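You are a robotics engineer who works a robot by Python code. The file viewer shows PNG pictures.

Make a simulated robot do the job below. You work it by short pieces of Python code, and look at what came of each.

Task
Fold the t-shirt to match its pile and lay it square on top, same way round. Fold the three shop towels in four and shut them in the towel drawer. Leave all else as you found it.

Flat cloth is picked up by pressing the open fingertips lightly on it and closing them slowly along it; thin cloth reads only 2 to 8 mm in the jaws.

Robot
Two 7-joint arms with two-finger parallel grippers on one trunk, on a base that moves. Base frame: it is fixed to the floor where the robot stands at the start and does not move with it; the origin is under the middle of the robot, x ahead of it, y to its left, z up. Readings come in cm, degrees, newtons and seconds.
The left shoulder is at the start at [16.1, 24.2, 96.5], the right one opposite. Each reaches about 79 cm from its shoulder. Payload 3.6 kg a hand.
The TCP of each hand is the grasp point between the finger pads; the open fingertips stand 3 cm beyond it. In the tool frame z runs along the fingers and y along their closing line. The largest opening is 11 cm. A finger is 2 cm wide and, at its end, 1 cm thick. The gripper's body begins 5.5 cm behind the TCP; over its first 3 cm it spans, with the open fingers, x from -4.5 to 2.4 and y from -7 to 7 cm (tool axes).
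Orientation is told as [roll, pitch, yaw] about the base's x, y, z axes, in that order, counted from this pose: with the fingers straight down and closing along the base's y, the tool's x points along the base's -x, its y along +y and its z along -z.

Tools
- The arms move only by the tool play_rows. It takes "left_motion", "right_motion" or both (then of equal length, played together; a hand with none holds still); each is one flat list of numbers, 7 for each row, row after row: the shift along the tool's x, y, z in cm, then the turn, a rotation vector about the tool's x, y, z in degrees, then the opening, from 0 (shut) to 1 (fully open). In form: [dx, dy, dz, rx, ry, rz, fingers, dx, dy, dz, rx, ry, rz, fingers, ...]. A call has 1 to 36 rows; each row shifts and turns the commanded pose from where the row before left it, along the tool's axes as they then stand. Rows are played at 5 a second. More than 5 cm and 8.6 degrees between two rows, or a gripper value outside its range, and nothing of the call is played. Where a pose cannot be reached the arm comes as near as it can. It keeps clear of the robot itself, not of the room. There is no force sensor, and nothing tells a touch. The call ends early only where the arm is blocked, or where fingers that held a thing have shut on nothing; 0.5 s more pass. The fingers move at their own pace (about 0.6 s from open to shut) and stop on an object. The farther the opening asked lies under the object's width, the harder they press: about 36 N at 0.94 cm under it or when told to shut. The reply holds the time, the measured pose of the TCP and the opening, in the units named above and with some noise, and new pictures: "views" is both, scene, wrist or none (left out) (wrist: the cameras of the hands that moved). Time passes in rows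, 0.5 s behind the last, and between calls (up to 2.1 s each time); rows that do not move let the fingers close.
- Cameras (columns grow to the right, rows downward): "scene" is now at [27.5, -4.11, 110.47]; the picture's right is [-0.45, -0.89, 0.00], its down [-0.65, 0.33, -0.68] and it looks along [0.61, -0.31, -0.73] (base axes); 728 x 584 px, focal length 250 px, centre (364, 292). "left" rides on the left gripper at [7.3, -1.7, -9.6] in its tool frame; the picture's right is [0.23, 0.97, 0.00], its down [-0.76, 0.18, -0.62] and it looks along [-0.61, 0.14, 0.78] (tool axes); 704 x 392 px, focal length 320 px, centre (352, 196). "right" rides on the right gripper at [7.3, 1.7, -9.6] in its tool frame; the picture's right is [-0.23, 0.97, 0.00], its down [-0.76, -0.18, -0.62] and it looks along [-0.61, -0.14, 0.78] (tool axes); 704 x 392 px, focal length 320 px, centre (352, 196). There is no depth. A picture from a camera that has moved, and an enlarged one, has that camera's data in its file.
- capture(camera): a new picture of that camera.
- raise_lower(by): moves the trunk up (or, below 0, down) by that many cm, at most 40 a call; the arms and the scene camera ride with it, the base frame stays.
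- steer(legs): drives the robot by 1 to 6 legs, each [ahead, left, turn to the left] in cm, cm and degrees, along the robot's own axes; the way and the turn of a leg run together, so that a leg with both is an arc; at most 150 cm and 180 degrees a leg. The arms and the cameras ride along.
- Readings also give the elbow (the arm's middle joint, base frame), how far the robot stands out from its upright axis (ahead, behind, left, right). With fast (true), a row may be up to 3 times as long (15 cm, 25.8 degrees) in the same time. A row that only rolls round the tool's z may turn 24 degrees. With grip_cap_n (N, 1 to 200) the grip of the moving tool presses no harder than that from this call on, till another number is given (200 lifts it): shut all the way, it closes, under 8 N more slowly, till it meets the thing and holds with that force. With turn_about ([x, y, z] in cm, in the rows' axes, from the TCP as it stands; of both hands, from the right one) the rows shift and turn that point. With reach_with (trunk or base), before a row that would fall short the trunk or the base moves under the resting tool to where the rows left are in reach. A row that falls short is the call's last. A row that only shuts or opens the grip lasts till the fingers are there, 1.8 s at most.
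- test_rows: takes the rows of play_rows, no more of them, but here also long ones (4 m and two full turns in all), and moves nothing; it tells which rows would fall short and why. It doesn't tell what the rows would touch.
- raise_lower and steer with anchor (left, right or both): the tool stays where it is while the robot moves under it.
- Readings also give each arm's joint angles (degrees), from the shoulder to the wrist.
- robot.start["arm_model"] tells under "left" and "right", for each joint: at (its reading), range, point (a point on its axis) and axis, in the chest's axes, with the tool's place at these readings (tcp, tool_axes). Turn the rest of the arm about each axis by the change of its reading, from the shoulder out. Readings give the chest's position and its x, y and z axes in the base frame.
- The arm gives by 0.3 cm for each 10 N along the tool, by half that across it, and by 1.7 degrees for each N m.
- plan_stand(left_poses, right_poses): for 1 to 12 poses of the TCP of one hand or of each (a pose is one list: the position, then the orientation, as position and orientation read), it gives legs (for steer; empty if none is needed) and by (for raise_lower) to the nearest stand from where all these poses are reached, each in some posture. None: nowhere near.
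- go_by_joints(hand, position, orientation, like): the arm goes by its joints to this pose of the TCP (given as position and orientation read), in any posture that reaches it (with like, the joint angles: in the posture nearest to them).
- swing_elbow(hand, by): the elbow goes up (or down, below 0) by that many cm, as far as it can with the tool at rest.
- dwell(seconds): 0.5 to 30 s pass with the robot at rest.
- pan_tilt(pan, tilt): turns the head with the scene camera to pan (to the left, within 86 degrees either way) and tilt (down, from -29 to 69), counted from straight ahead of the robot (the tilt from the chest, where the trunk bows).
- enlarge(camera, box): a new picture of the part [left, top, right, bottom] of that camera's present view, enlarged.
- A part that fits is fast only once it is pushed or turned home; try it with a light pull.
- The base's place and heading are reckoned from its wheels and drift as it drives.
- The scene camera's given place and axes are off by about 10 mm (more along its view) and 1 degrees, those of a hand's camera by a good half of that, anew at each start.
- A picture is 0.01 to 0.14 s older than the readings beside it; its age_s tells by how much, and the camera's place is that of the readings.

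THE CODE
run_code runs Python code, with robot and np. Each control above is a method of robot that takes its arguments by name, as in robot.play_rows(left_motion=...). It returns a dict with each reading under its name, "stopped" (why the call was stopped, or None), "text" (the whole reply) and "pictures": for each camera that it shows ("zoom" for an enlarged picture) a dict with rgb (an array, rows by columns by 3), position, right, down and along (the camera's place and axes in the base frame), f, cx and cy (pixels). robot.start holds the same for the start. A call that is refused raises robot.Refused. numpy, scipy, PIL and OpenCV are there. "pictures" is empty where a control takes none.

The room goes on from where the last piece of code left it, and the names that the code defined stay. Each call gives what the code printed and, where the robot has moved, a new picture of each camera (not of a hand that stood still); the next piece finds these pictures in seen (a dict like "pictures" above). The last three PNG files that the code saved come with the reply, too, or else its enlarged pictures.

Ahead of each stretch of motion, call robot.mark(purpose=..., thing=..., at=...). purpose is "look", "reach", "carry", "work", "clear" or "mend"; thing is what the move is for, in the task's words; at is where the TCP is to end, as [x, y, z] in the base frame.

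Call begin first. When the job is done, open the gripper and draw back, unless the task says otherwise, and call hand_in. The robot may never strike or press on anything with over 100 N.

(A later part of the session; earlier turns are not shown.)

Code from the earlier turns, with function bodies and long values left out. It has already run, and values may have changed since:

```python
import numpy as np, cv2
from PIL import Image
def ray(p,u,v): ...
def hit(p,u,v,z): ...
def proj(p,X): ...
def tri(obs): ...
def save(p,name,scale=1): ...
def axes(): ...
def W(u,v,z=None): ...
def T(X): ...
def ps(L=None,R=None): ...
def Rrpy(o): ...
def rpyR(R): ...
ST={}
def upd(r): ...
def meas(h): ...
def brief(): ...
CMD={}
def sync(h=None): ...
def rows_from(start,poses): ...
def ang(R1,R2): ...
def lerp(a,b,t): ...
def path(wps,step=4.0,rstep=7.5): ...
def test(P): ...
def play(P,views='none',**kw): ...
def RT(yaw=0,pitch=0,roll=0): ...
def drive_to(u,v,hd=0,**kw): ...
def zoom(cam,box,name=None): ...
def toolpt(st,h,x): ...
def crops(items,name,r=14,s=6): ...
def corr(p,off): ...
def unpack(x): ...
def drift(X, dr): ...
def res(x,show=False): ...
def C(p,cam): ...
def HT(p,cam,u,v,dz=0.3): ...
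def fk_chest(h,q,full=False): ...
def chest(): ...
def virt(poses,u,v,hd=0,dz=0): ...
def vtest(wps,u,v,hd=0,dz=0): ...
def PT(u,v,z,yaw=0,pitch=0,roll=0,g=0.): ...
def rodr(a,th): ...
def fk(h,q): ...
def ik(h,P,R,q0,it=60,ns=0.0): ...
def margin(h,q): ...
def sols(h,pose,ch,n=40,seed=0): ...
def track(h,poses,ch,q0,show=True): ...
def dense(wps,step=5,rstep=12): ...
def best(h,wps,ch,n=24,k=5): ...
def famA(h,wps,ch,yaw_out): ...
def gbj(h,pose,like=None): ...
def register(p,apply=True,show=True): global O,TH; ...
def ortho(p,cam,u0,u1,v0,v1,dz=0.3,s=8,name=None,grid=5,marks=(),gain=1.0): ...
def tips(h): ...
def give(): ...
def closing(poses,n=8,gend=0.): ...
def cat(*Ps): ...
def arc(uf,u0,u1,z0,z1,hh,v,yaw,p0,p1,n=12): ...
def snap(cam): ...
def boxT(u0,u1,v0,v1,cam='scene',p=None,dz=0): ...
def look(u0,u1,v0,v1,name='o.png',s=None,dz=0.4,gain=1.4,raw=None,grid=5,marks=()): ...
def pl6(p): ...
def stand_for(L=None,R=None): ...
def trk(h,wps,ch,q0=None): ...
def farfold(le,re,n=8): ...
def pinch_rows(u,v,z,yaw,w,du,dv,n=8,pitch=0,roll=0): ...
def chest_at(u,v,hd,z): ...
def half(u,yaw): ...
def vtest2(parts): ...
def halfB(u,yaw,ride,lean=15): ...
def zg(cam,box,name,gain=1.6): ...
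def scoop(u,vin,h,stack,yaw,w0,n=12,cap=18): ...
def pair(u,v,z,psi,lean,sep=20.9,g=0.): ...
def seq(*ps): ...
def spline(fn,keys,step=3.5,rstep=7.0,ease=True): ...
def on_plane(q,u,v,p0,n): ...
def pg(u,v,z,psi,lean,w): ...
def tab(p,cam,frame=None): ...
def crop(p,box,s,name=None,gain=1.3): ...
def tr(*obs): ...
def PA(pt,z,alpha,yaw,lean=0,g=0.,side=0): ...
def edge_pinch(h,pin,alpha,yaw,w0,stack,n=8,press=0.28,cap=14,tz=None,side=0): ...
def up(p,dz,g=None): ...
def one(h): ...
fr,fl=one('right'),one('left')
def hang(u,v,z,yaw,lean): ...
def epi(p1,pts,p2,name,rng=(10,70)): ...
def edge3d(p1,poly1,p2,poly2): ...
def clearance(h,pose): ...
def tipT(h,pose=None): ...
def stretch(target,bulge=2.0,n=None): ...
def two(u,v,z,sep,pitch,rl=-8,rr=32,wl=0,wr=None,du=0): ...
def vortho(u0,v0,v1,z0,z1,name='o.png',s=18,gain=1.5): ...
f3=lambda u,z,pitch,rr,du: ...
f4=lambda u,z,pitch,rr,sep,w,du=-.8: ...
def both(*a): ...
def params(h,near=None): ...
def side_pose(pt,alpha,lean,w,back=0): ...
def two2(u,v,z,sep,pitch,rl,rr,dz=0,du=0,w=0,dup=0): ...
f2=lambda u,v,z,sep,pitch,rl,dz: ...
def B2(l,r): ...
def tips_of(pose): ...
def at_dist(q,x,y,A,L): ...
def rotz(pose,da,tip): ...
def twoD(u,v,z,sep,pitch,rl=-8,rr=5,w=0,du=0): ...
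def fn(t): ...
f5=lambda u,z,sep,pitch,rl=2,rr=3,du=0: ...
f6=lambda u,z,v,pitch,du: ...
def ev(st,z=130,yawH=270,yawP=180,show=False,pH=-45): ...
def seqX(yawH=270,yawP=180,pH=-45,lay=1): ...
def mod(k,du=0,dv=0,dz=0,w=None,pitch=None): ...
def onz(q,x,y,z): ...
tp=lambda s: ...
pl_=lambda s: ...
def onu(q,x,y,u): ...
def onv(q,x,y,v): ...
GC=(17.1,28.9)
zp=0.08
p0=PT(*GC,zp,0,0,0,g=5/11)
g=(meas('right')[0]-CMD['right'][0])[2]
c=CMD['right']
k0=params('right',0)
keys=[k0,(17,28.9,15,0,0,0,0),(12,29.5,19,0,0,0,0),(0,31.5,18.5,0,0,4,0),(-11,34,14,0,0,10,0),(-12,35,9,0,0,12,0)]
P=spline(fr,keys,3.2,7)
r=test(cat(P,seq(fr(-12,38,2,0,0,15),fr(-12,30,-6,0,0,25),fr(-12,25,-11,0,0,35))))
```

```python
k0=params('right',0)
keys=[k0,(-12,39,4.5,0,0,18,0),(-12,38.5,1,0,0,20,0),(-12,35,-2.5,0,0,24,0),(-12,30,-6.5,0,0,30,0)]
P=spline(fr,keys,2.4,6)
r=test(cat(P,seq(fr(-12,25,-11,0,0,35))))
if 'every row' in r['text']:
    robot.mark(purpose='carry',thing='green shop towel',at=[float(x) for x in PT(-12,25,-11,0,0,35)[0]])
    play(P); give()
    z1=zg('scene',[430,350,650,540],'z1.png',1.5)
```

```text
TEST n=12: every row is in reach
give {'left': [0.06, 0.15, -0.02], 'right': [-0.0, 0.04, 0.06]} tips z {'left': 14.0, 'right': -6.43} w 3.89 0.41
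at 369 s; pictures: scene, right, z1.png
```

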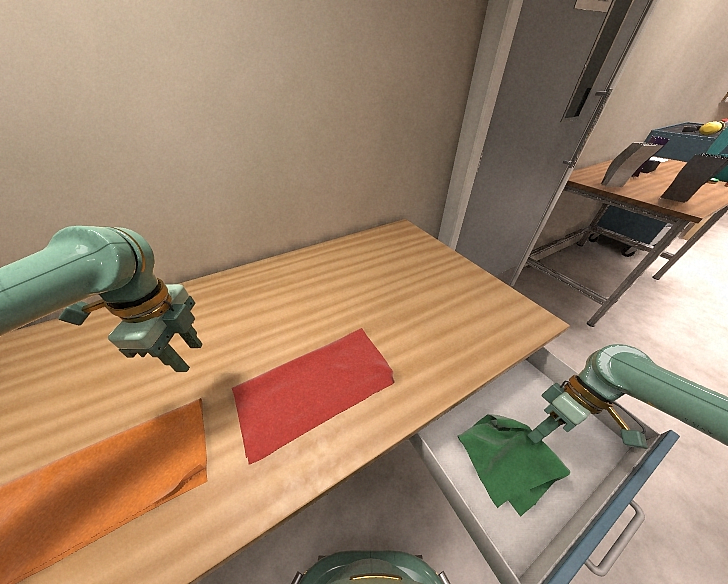

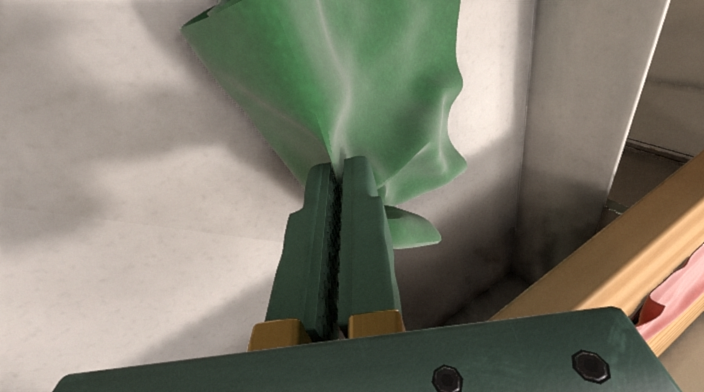

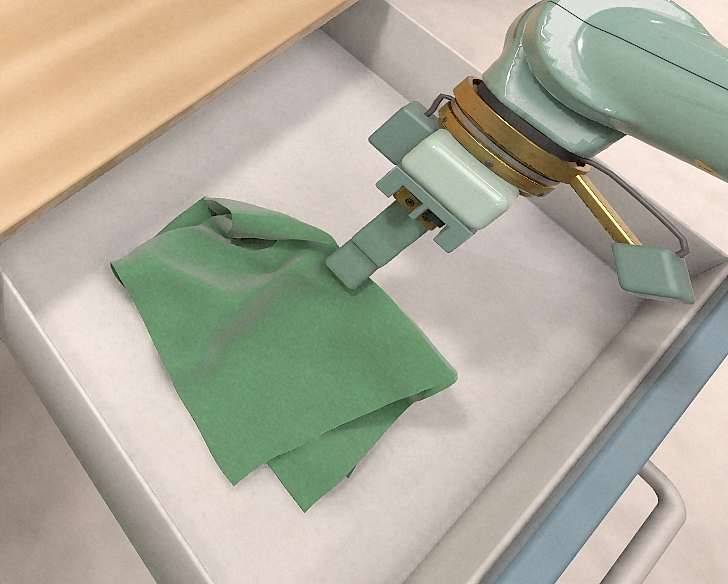

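```python
ortho(z1,'scene',-27,3,8,54,dz=-12.7,s=21,name='o.png',gain=1.4,marks=[tipT('right')[:2]]);
```

```text
at 369 s; pictures: o.png
```

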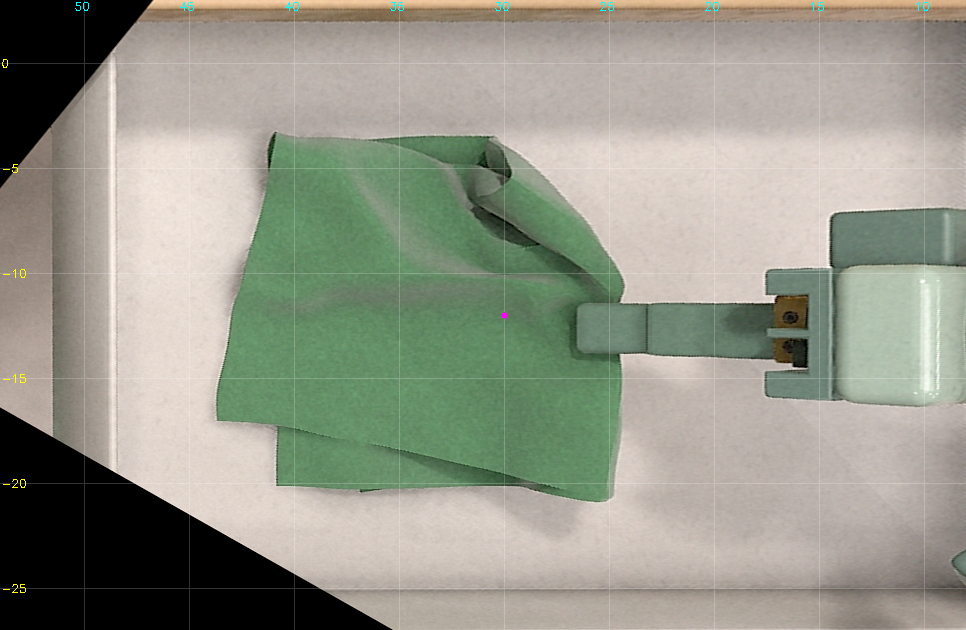

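```python
k0=params('right',0)
keys=[k0,(-11.8,27,-9.3,0,0,37,0),(-11.7,25.0,-11.0,0,0,42,0)]
P=spline(fr,keys,1.6,5)
print(clearance('right',P['right'][-1]))
r=test(P)
if 'every row' in r['text']:
    play(P); give()
    z1=zg('scene',[430,350,650,540],'z1.png',1.5)
    ortho(z1,'scene',-27,3,8,54,dz=-12.5,s=21,name='o.png',gain=1.4,marks=[tipT('right')[:2]]);
```

```text
{'tips': -11.7, 'body': -9.4, 'cam': -3.3}
TEST n=6: every row is in reach
give {'left': [0.06, 0.14, -0.02], 'right': [0.05, -0.03, 0.07]} tips z {'left': 14.0, 'right': -10.93} w 3.89 0.41
at 370 s; pictures: scene, right, z1.png, o.png
```

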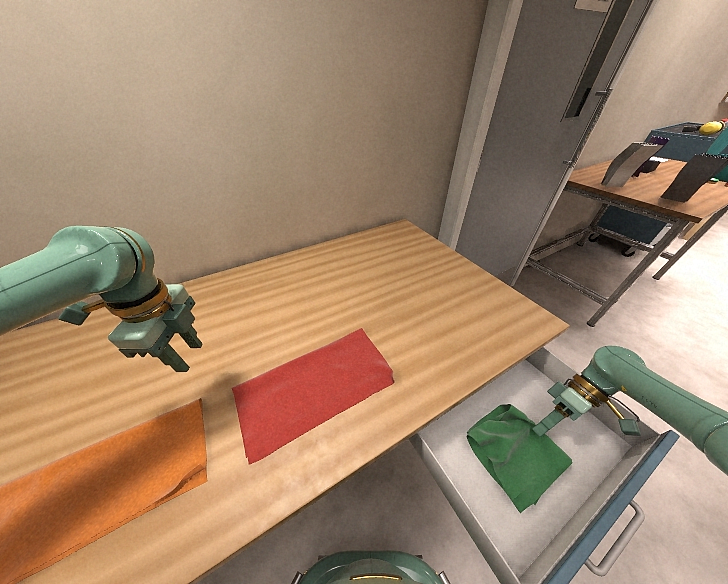

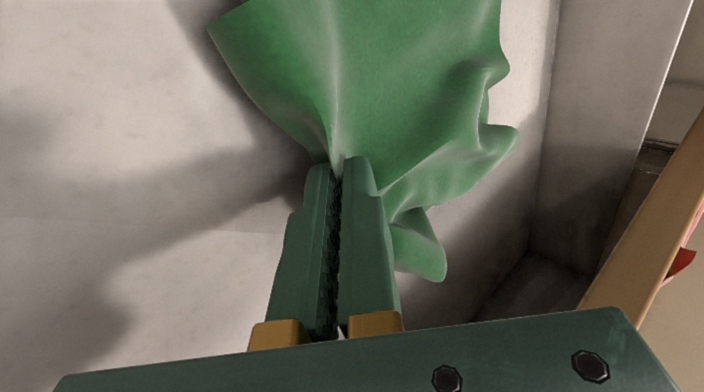

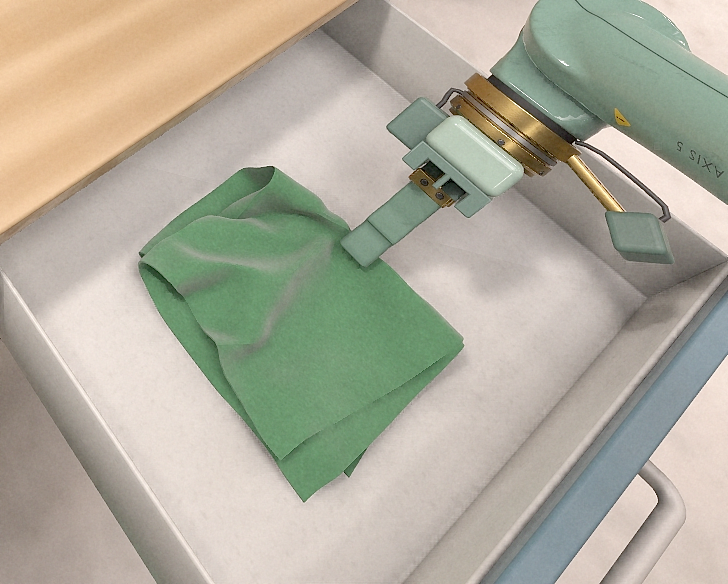

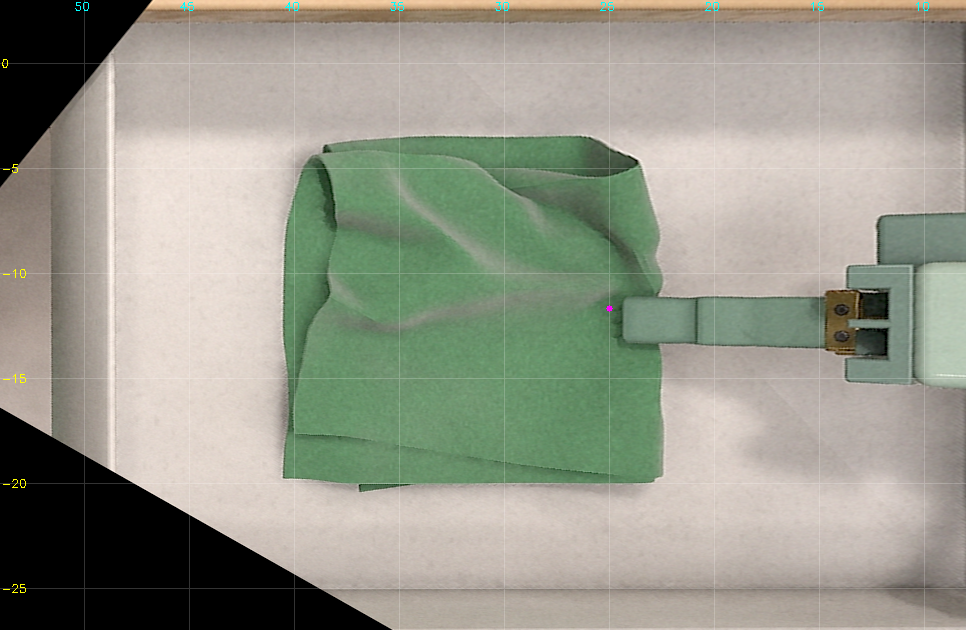

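```python
k0=params('right',0); print(np.round(k0,2))
op=seq(fr(*mod(k0,dv=-.1,dz=.1,w=1.2)),fr(*mod(k0,dv=-.25,dz=.2,w=2.2)),fr(*mod(k0,dv=-.5,dz=.3,w=2.2)))
keys=[mod(k0,dv=-.5,dz=.3,w=2.2),mod(k0,dv=-3,dz=1.6,w=2.2),(-11.5,20.5,-5,0,0,34,3),(-10,22,2,0,0,22,4)]
P=cat(op,spline(fr,keys,2.4,6))
r=test(P)
if 'every row' in r['text']:
    robot.mark(purpose='clear',thing='green shop towel',at=[float(x) for x in P['right'][-1][0]])
    play(P); give()
    z1=zg('scene',[430,350,650,540],'z1.png',1.5)
    ortho(z1,'scene',-27,3,8,54,dz=-12.5,s=21,name='o.png',gain=1.4);
    zr=look(4,34,44,90,name='o2.png',dz=0.4)
```

```text
[-11.7  25.  -11.    0.   -0.   42.    0. ]
TEST n=11: every row is in reach
give {'left': [0.07, 0.13, -0.04], 'right': [-0.01, 0.05, 0.06]} tips z {'left': 13.98, 'right': 2.05} w 3.89 4.03
at 373 s; pictures: scene, right, z1.png, o.png, o2.png
```

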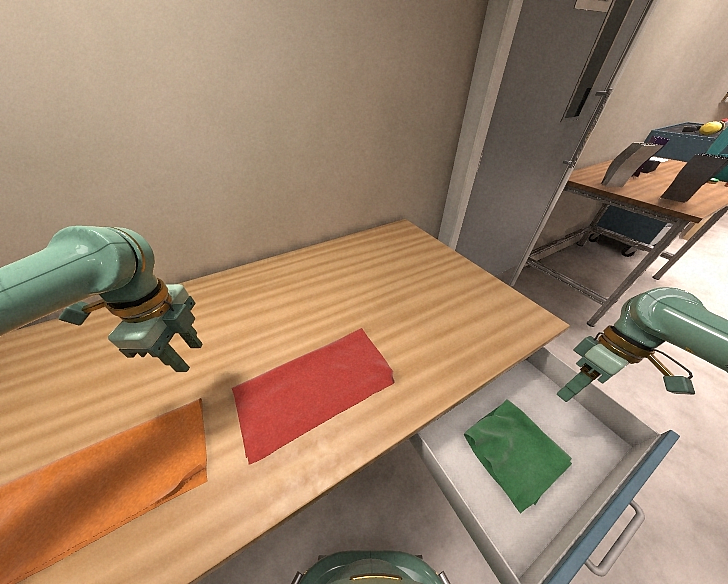

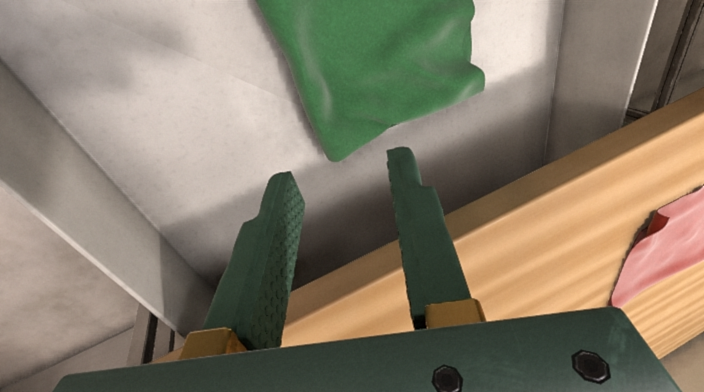

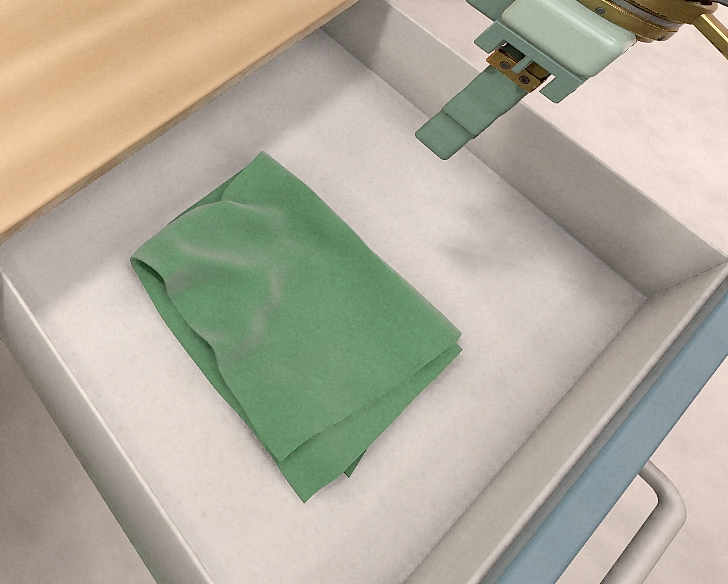

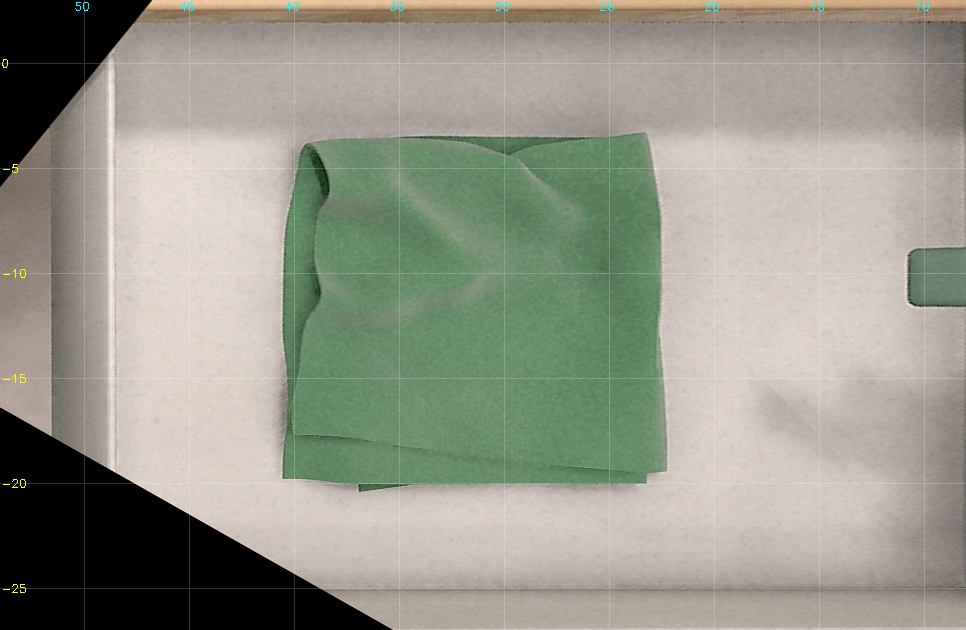

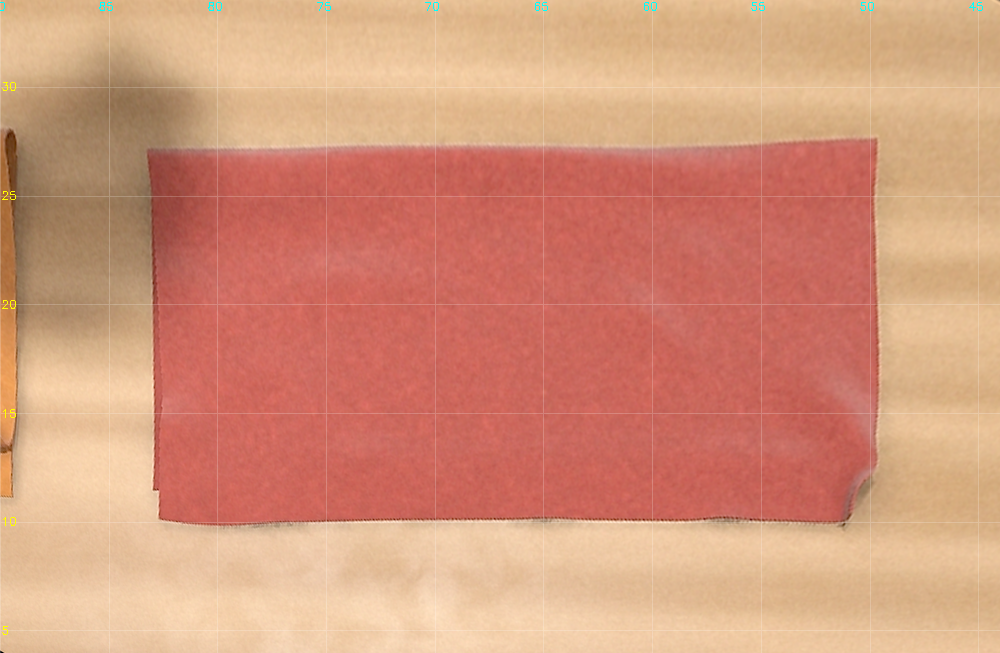

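```python
k0=params('right',0)
RC=(19.0,66.1)
keys=[k0,(-4,28,7,0,0,12,5),(8,46,8.5,0,0,3,5),(17,62,6.5,0,0,0,5),(RC[0],RC[1],3.5,0,0,0,5)]
P=spline(fr,keys,4,8)
r=test(cat(P,{'right':[PT(RC[0]+1.3,RC[1],-.2,0,0,0,g=5/11),PT(RC[0],RC[1],19,0,0,0,g=5/11)]}))
print(tipT('left'))
if 'every row' in r['text']:
    robot.mark(purpose='reach',thing='red shop towel',at=[float(x) for x in PT(*RC,0)[0]])
    play(P); brief()
    p=snap('right'); ortho(p,'right',4,34,44,90,dz=0.4,s=20,name='o.png',marks=[t[:2] for t in tips_of(CMD['right'])])
```

```text
TEST n=18: every row is in reach
[27.46 85.4  14.02]
t 376.5 stopped None
left T [27.47 85.55 98.99] o [0.2, 0.0, -141.7] w 3.89 q [73.7, 68.2, -65.4, 117.5, 122.8, -117.9, -3.4] elb [ 17.71 112.78 115.41]
right T [18.96 66.2  88.52] o [-0.1, 0.0, -22.3] w 5.05 q [71.1, -11.9, -78.8, 66.3, 97.6, -115.2, 83.5] elb [ -3.11  47.62 107.1 ]
base [54.4, 34.93, -51.5] [-25.4   77.21] chest [-21.08  74.81 120.27] bow 7.7 travel [-31.6, 44.7] out [50.0, 31.0, 59.0, 30.0]
at 376 s; pictures: scene, right, o.png
```

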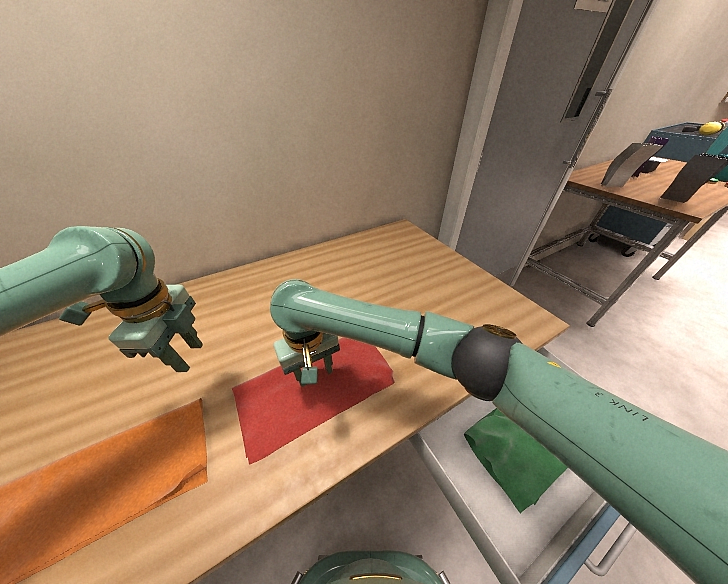

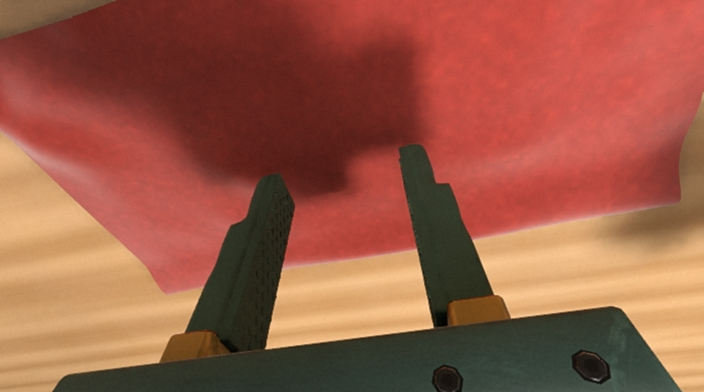

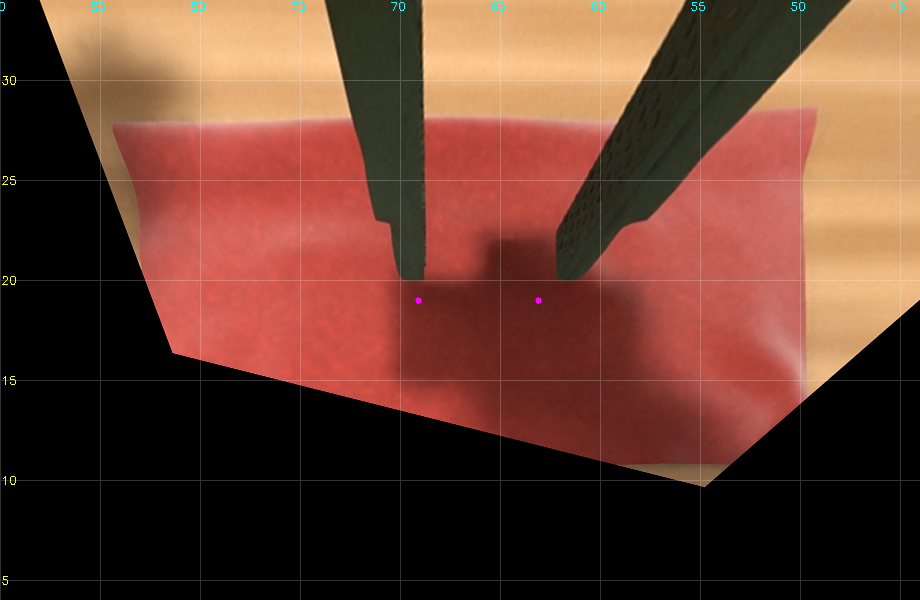

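```python
RC=(19.5,66.4); zp=0.05
p0=PT(*RC,zp,0,0,0,g=5/11)
robot.mark(purpose='reach',thing='red shop towel',at=[float(x) for x in p0[0]])
play(path({'right':[up(p0,0.9),p0]},[2,.9])); give()
g=(meas('right')[0]-CMD['right'][0])[2]
if 0.15<g<0.5:
    robot.mark(purpose='work',thing='red shop towel',at=[float(x) for x in up(p0,6)[0]])
    rows=[PT(RC[0]+0.12*(i+1),RC[1],zp,0,0,0,g=w/11) for i,w in enumerate((4.4,3.8,3.2,2.6,2.0,1.4,0.6,0.0,0.0,0.0))]
    play({'right':rows}); give(); print(ST['t'])
    look(4,34,44,90,name='o.png',dz=0.4,raw='z.png')
```

```text
give {'left': [0.05, 0.18, -0.03], 'right': [0.04, 0.08, 0.23]} tips z {'left': 13.99, 'right': 0.28} w 3.89 4.93
give {'left': [0.03, 0.18, 0.0], 'right': [0.01, 0.15, 0.27]} tips z {'left': 14.02, 'right': 0.32} w 3.89 0.35
380.1
at 380 s; pictures: scene, right, o.png, z.png
```

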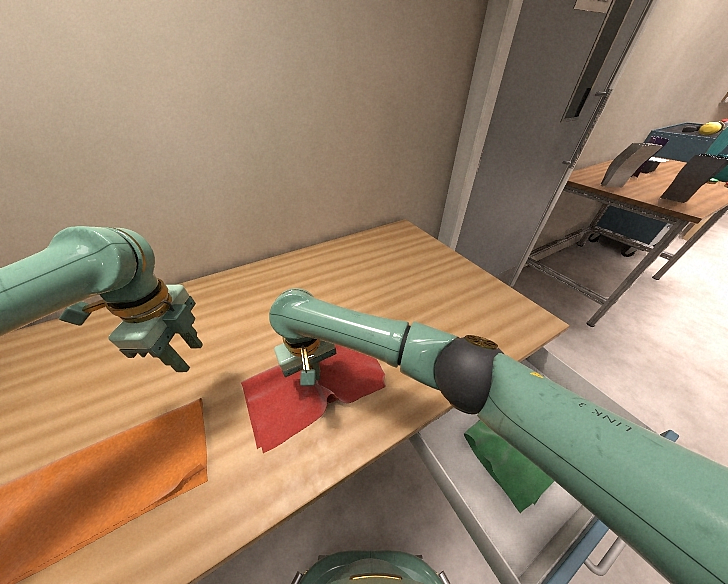

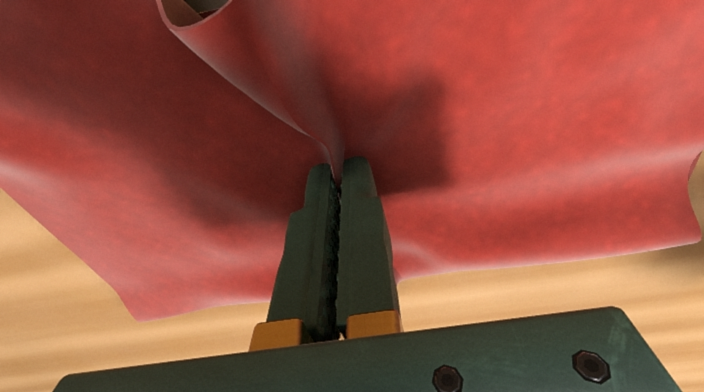

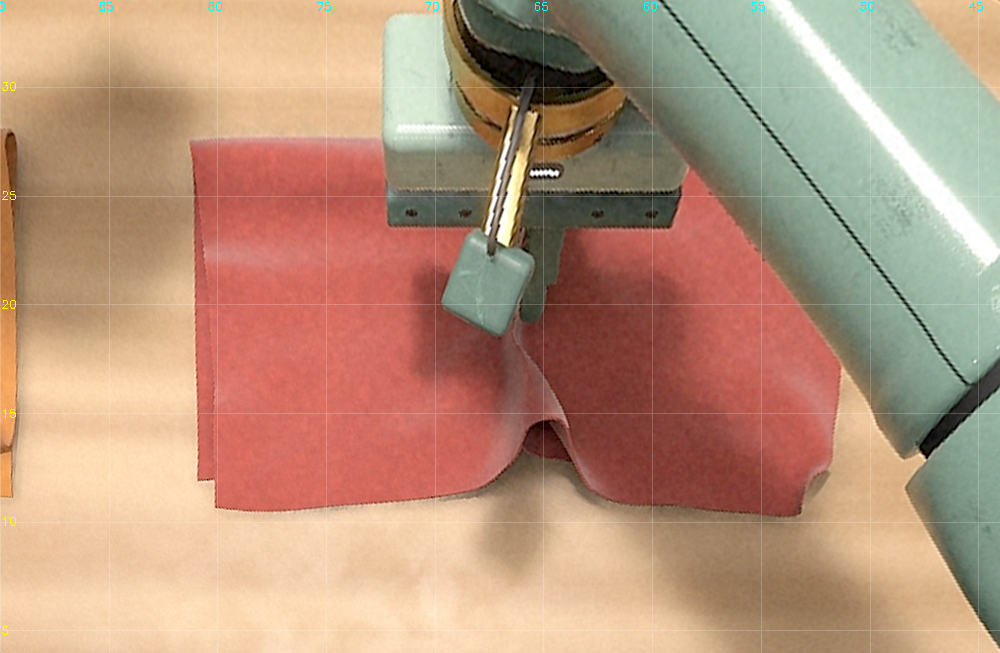

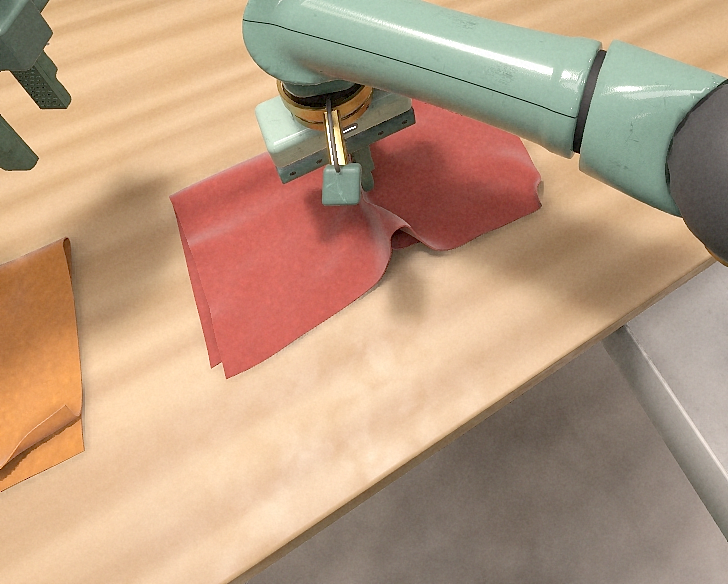

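```python
c=CMD['right']
robot.mark(purpose='work',thing='red shop towel',at=[float(x) for x in up(c,8)[0]])
play({'right':[up(c,z) for z in(0.5,1.6,3.4,5.4,7,8)]}); give()
z1=zg('scene',[230,310,410,470],'z1.png',1.4)
```

```text
give {'left': [0.09, 0.15, -0.04], 'right': [0.05, 0.08, 0.02]} tips z {'left': 13.98, 'right': 8.07} w 3.89 0.32
at 382 s; pictures: scene, right, z1.png
```

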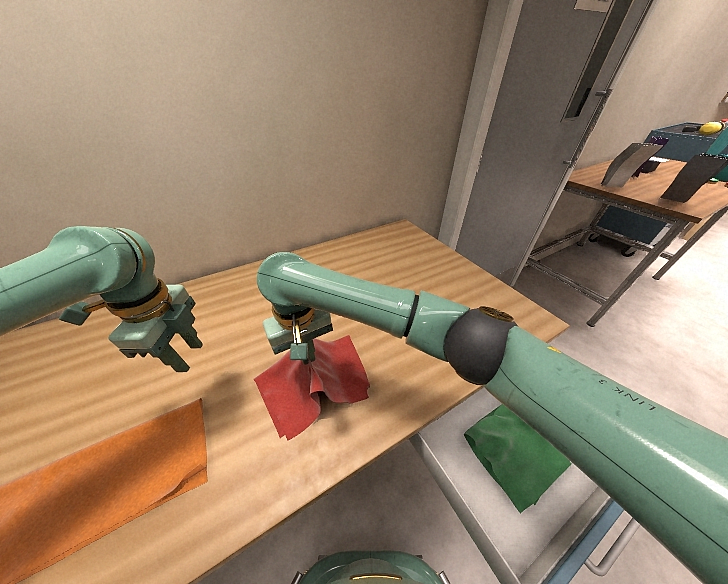

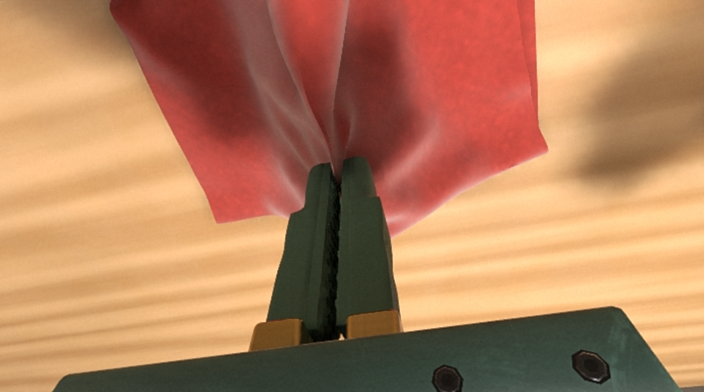

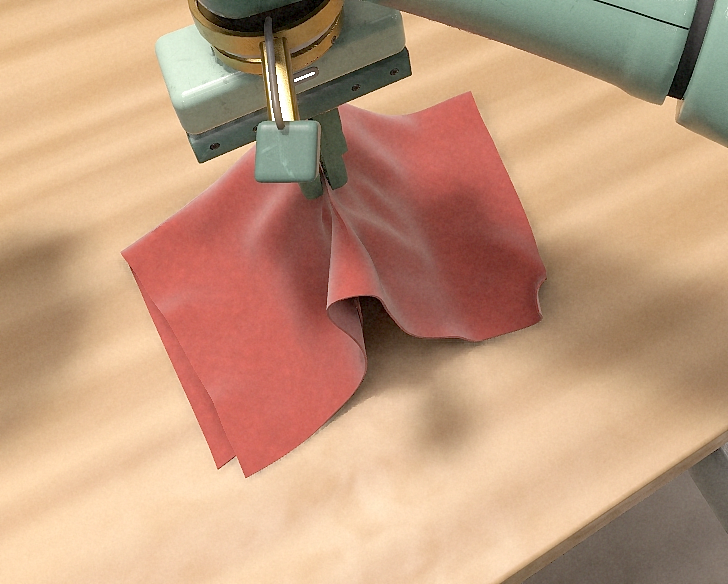

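```python
k0=params('right',0); print(np.round(k0,1))
keys=[k0,(20.3,66,15.5,0,0,0,0),(17,60,19.5,0,0,0,0),(6,44,19.5,0,0,4,0),(-8,36.5,17.5,0,0,10,0),(-12,36,10,0,0,13,0)]
P=spline(fr,keys,3.4,7)
r=test(cat(P,seq(fr(-12,39,5,0,0,18),fr(-12,38.5,2,0,0,20),fr(-12,30,-6,0,0,30),fr(-12,25,-10,0,0,42))))
if 'every row' in r['text']:
    robot.mark(purpose='carry',thing='red shop towel',at=[float(x) for x in PT(-11.7,25,-10,0,0,42)[0]])
    play(P); brief()
    z1=zg('scene',[430,350,650,540],'z1.png',1.5)
```

```text
[20.7 66.4  8.   0.   0.   0.   0. ]
TEST n=23: every row is in reach
t 386.0 stopped None
left T [27.46 85.56 99.  ] o [0.2, 0.0, -141.7] w 3.89 q [73.6, 68.2, -65.3, 117.4, 122.7, -117.8, -3.4] elb [ 17.71 112.78 115.41]
right T [-11.98  35.38  94.96] o [12.9, -0.2, -22.2] w 0.32 q [45.4, 77.6, -47.8, 132.4, 120.3, -102.4, 52.7] elb [-39.92  23.25 114.31]
base [54.4, 34.93, -51.5] [-25.4   77.21] chest [-21.07  74.8  120.3 ] bow 7.7 travel [-31.6, 44.7] out [48.0, 31.0, 59.0, 61.0]
at 386 s; pictures: scene, right, z1.png
```

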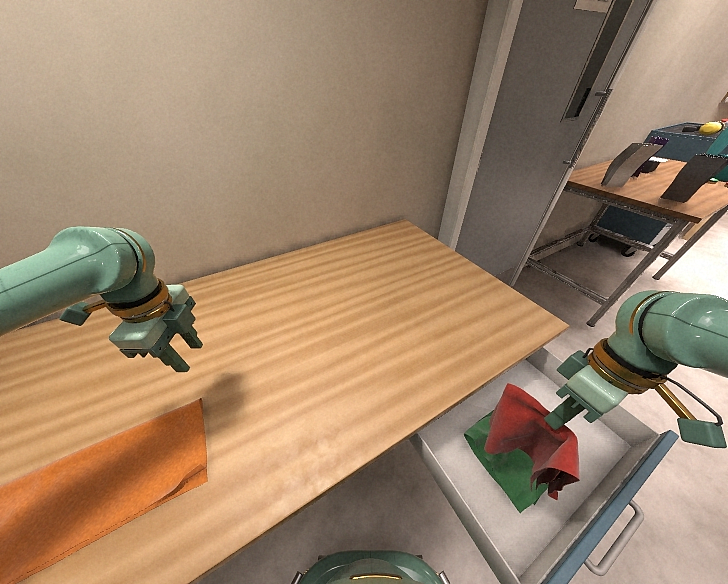

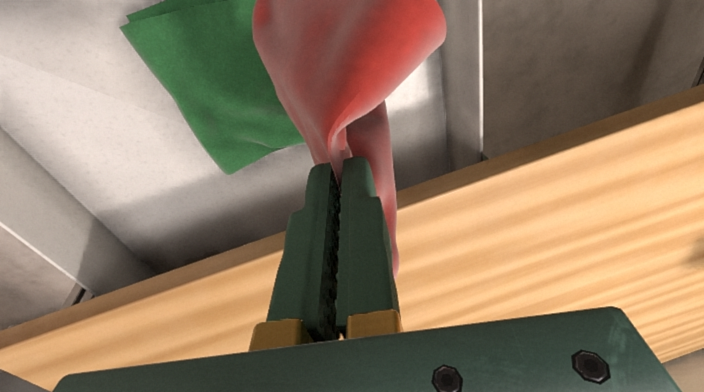

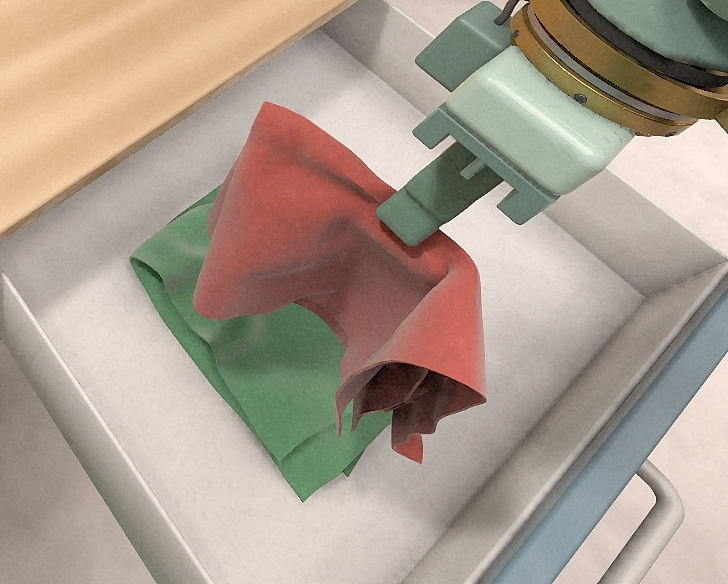

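```python
k0=params('right',0)
keys=[k0,(-12,39.5,5.5,0,0,18,0),(-12,39,2,0,0,20,0),(-12,35,-1.5,0,0,24,0),(-12,30,-5.6,0,0,30,0)]
P=spline(fr,keys,2.4,6)
r=test(P)
if 'every row' in r['text']:
    play(P); give()
    z1=zg('scene',[430,350,650,540],'z1.png',1.5)
    ortho(z1,'scene',-27,3,8,54,dz=-12.0,s=21,name='o.png',gain=1.4,marks=[tipT('right')[:2]]);
```

```text
TEST n=11: every row is in reach
give {'left': [0.07, 0.12, -0.03], 'right': [0.08, 0.08, 0.0]} tips z {'left': 13.99, 'right': -5.59} w 3.89 0.32
at 390 s; pictures: scene, right, z1.png, o.png
```

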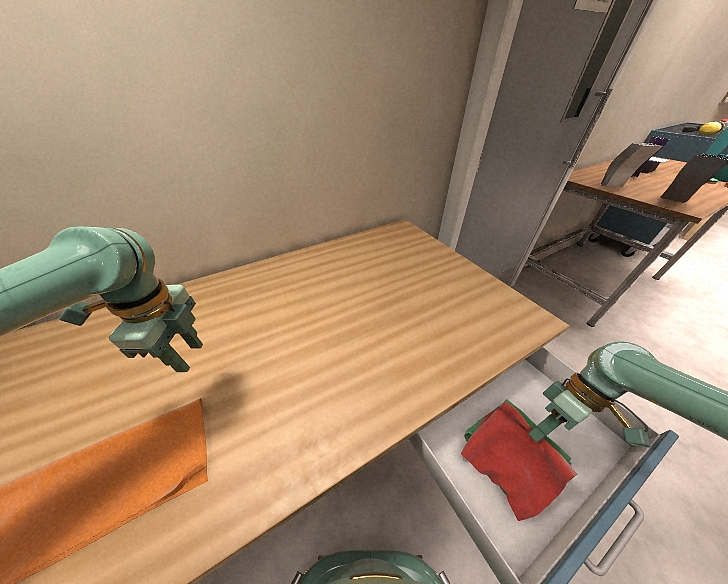

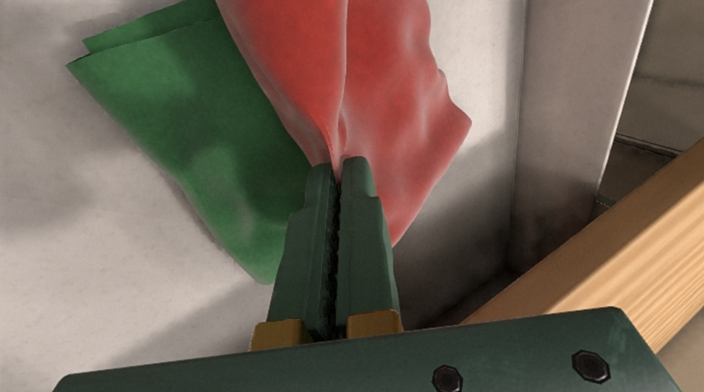

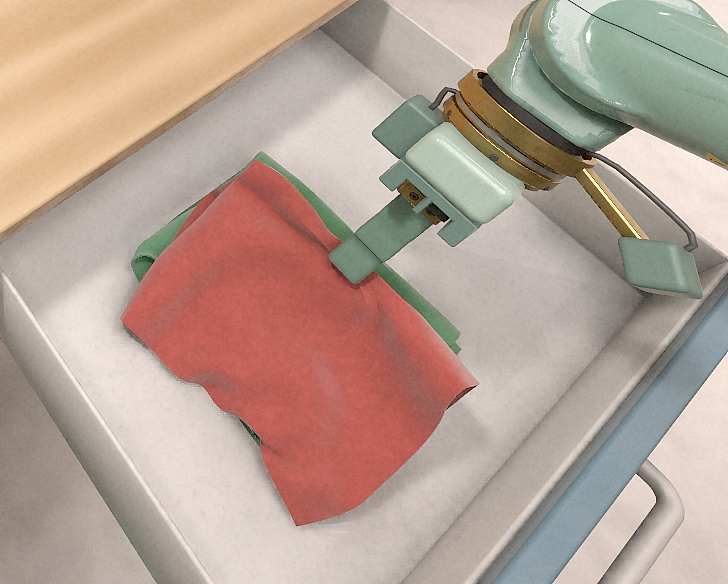

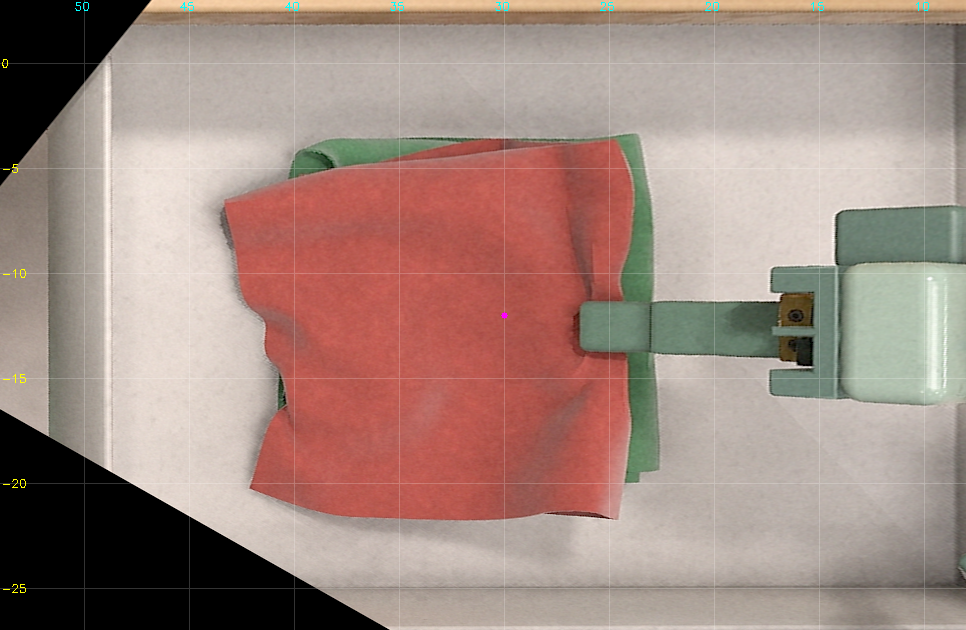

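```python
k0=params('right',0)
keys=[k0,(-11.8,26.8,-8.3,0,0,37,0),(-11.5,24.6,-10.0,0,0,42,0)]
P=spline(fr,keys,1.6,5)
r=test(P)
if 'every row' in r['text']:
    play(P); give()
    z1=zg('scene',[440,385,600,535],'z1.png',1.5)
    ortho(z1,'scene',-27,3,8,54,dz=-11.8,s=21,name='o.png',gain=1.4,marks=[tipT('right')[:2]]);
```

```text
TEST n=6: every row is in reach
give {'left': [0.07, 0.13, -0.02], 'right': [0.06, 0.01, 0.03]} tips z {'left': 14.0, 'right': -9.97} w 3.89 0.32
at 391 s; pictures: scene, right, z1.png, o.png
```

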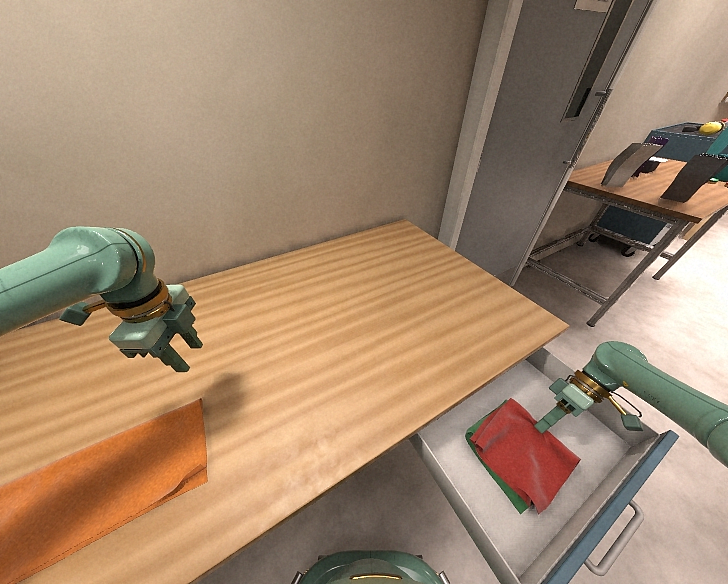

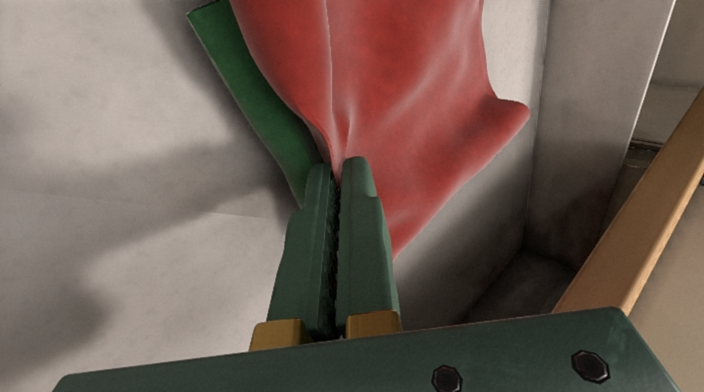

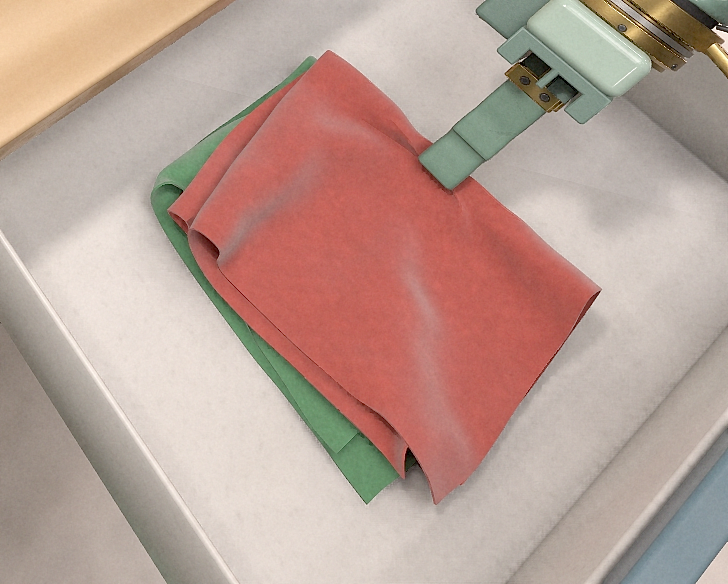

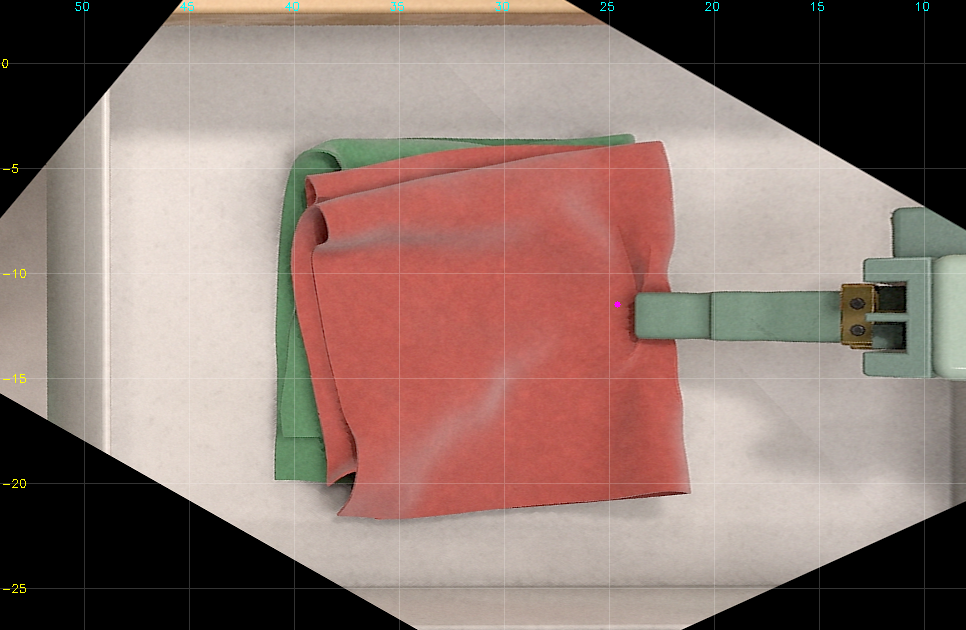

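```python
k0=params('right',0); print(np.round(k0,2))
op=seq(fr(*mod(k0,dv=-.1,dz=.1,w=1.2)),fr(*mod(k0,dv=-.25,dz=.2,w=2.2)),fr(*mod(k0,dv=-.5,dz=.3,w=2.2)))
keys=[mod(k0,dv=-.5,dz=.3,w=2.2),mod(k0,dv=-3,dz=1.6,w=2.2),(-11.5,20.2,-4.5,0,0,34,3),(-10,22,3,0,0,22,4)]
P=cat(op,spline(fr,keys,2.4,6))
r=test(P)
if 'every row' in r['text']:
    robot.mark(purpose='clear',thing='red shop towel',at=[float(x) for x in P['right'][-1][0]])
    play(P); give()
    z1=zg('scene',[450,385,595,525],'z1.png',1.5)
    ortho(z1,'scene',-27,3,8,54,dz=-11.8,s=21,name='o.png',gain=1.4);
    z2=zg('right',[230,0,520,170],'z2.png',1.4)
```

```text
[-11.5  24.6 -10.    0.   -0.   42.    0. ]
TEST n=11: every row is in reach
give {'left': [0.07, 0.14, -0.03], 'right': [0.04, 0.07, 0.03]} tips z {'left': 13.99, 'right': 3.02} w 3.89 3.94
at 394 s; pictures: scene, right, z1.png, o.png, z2.png
```

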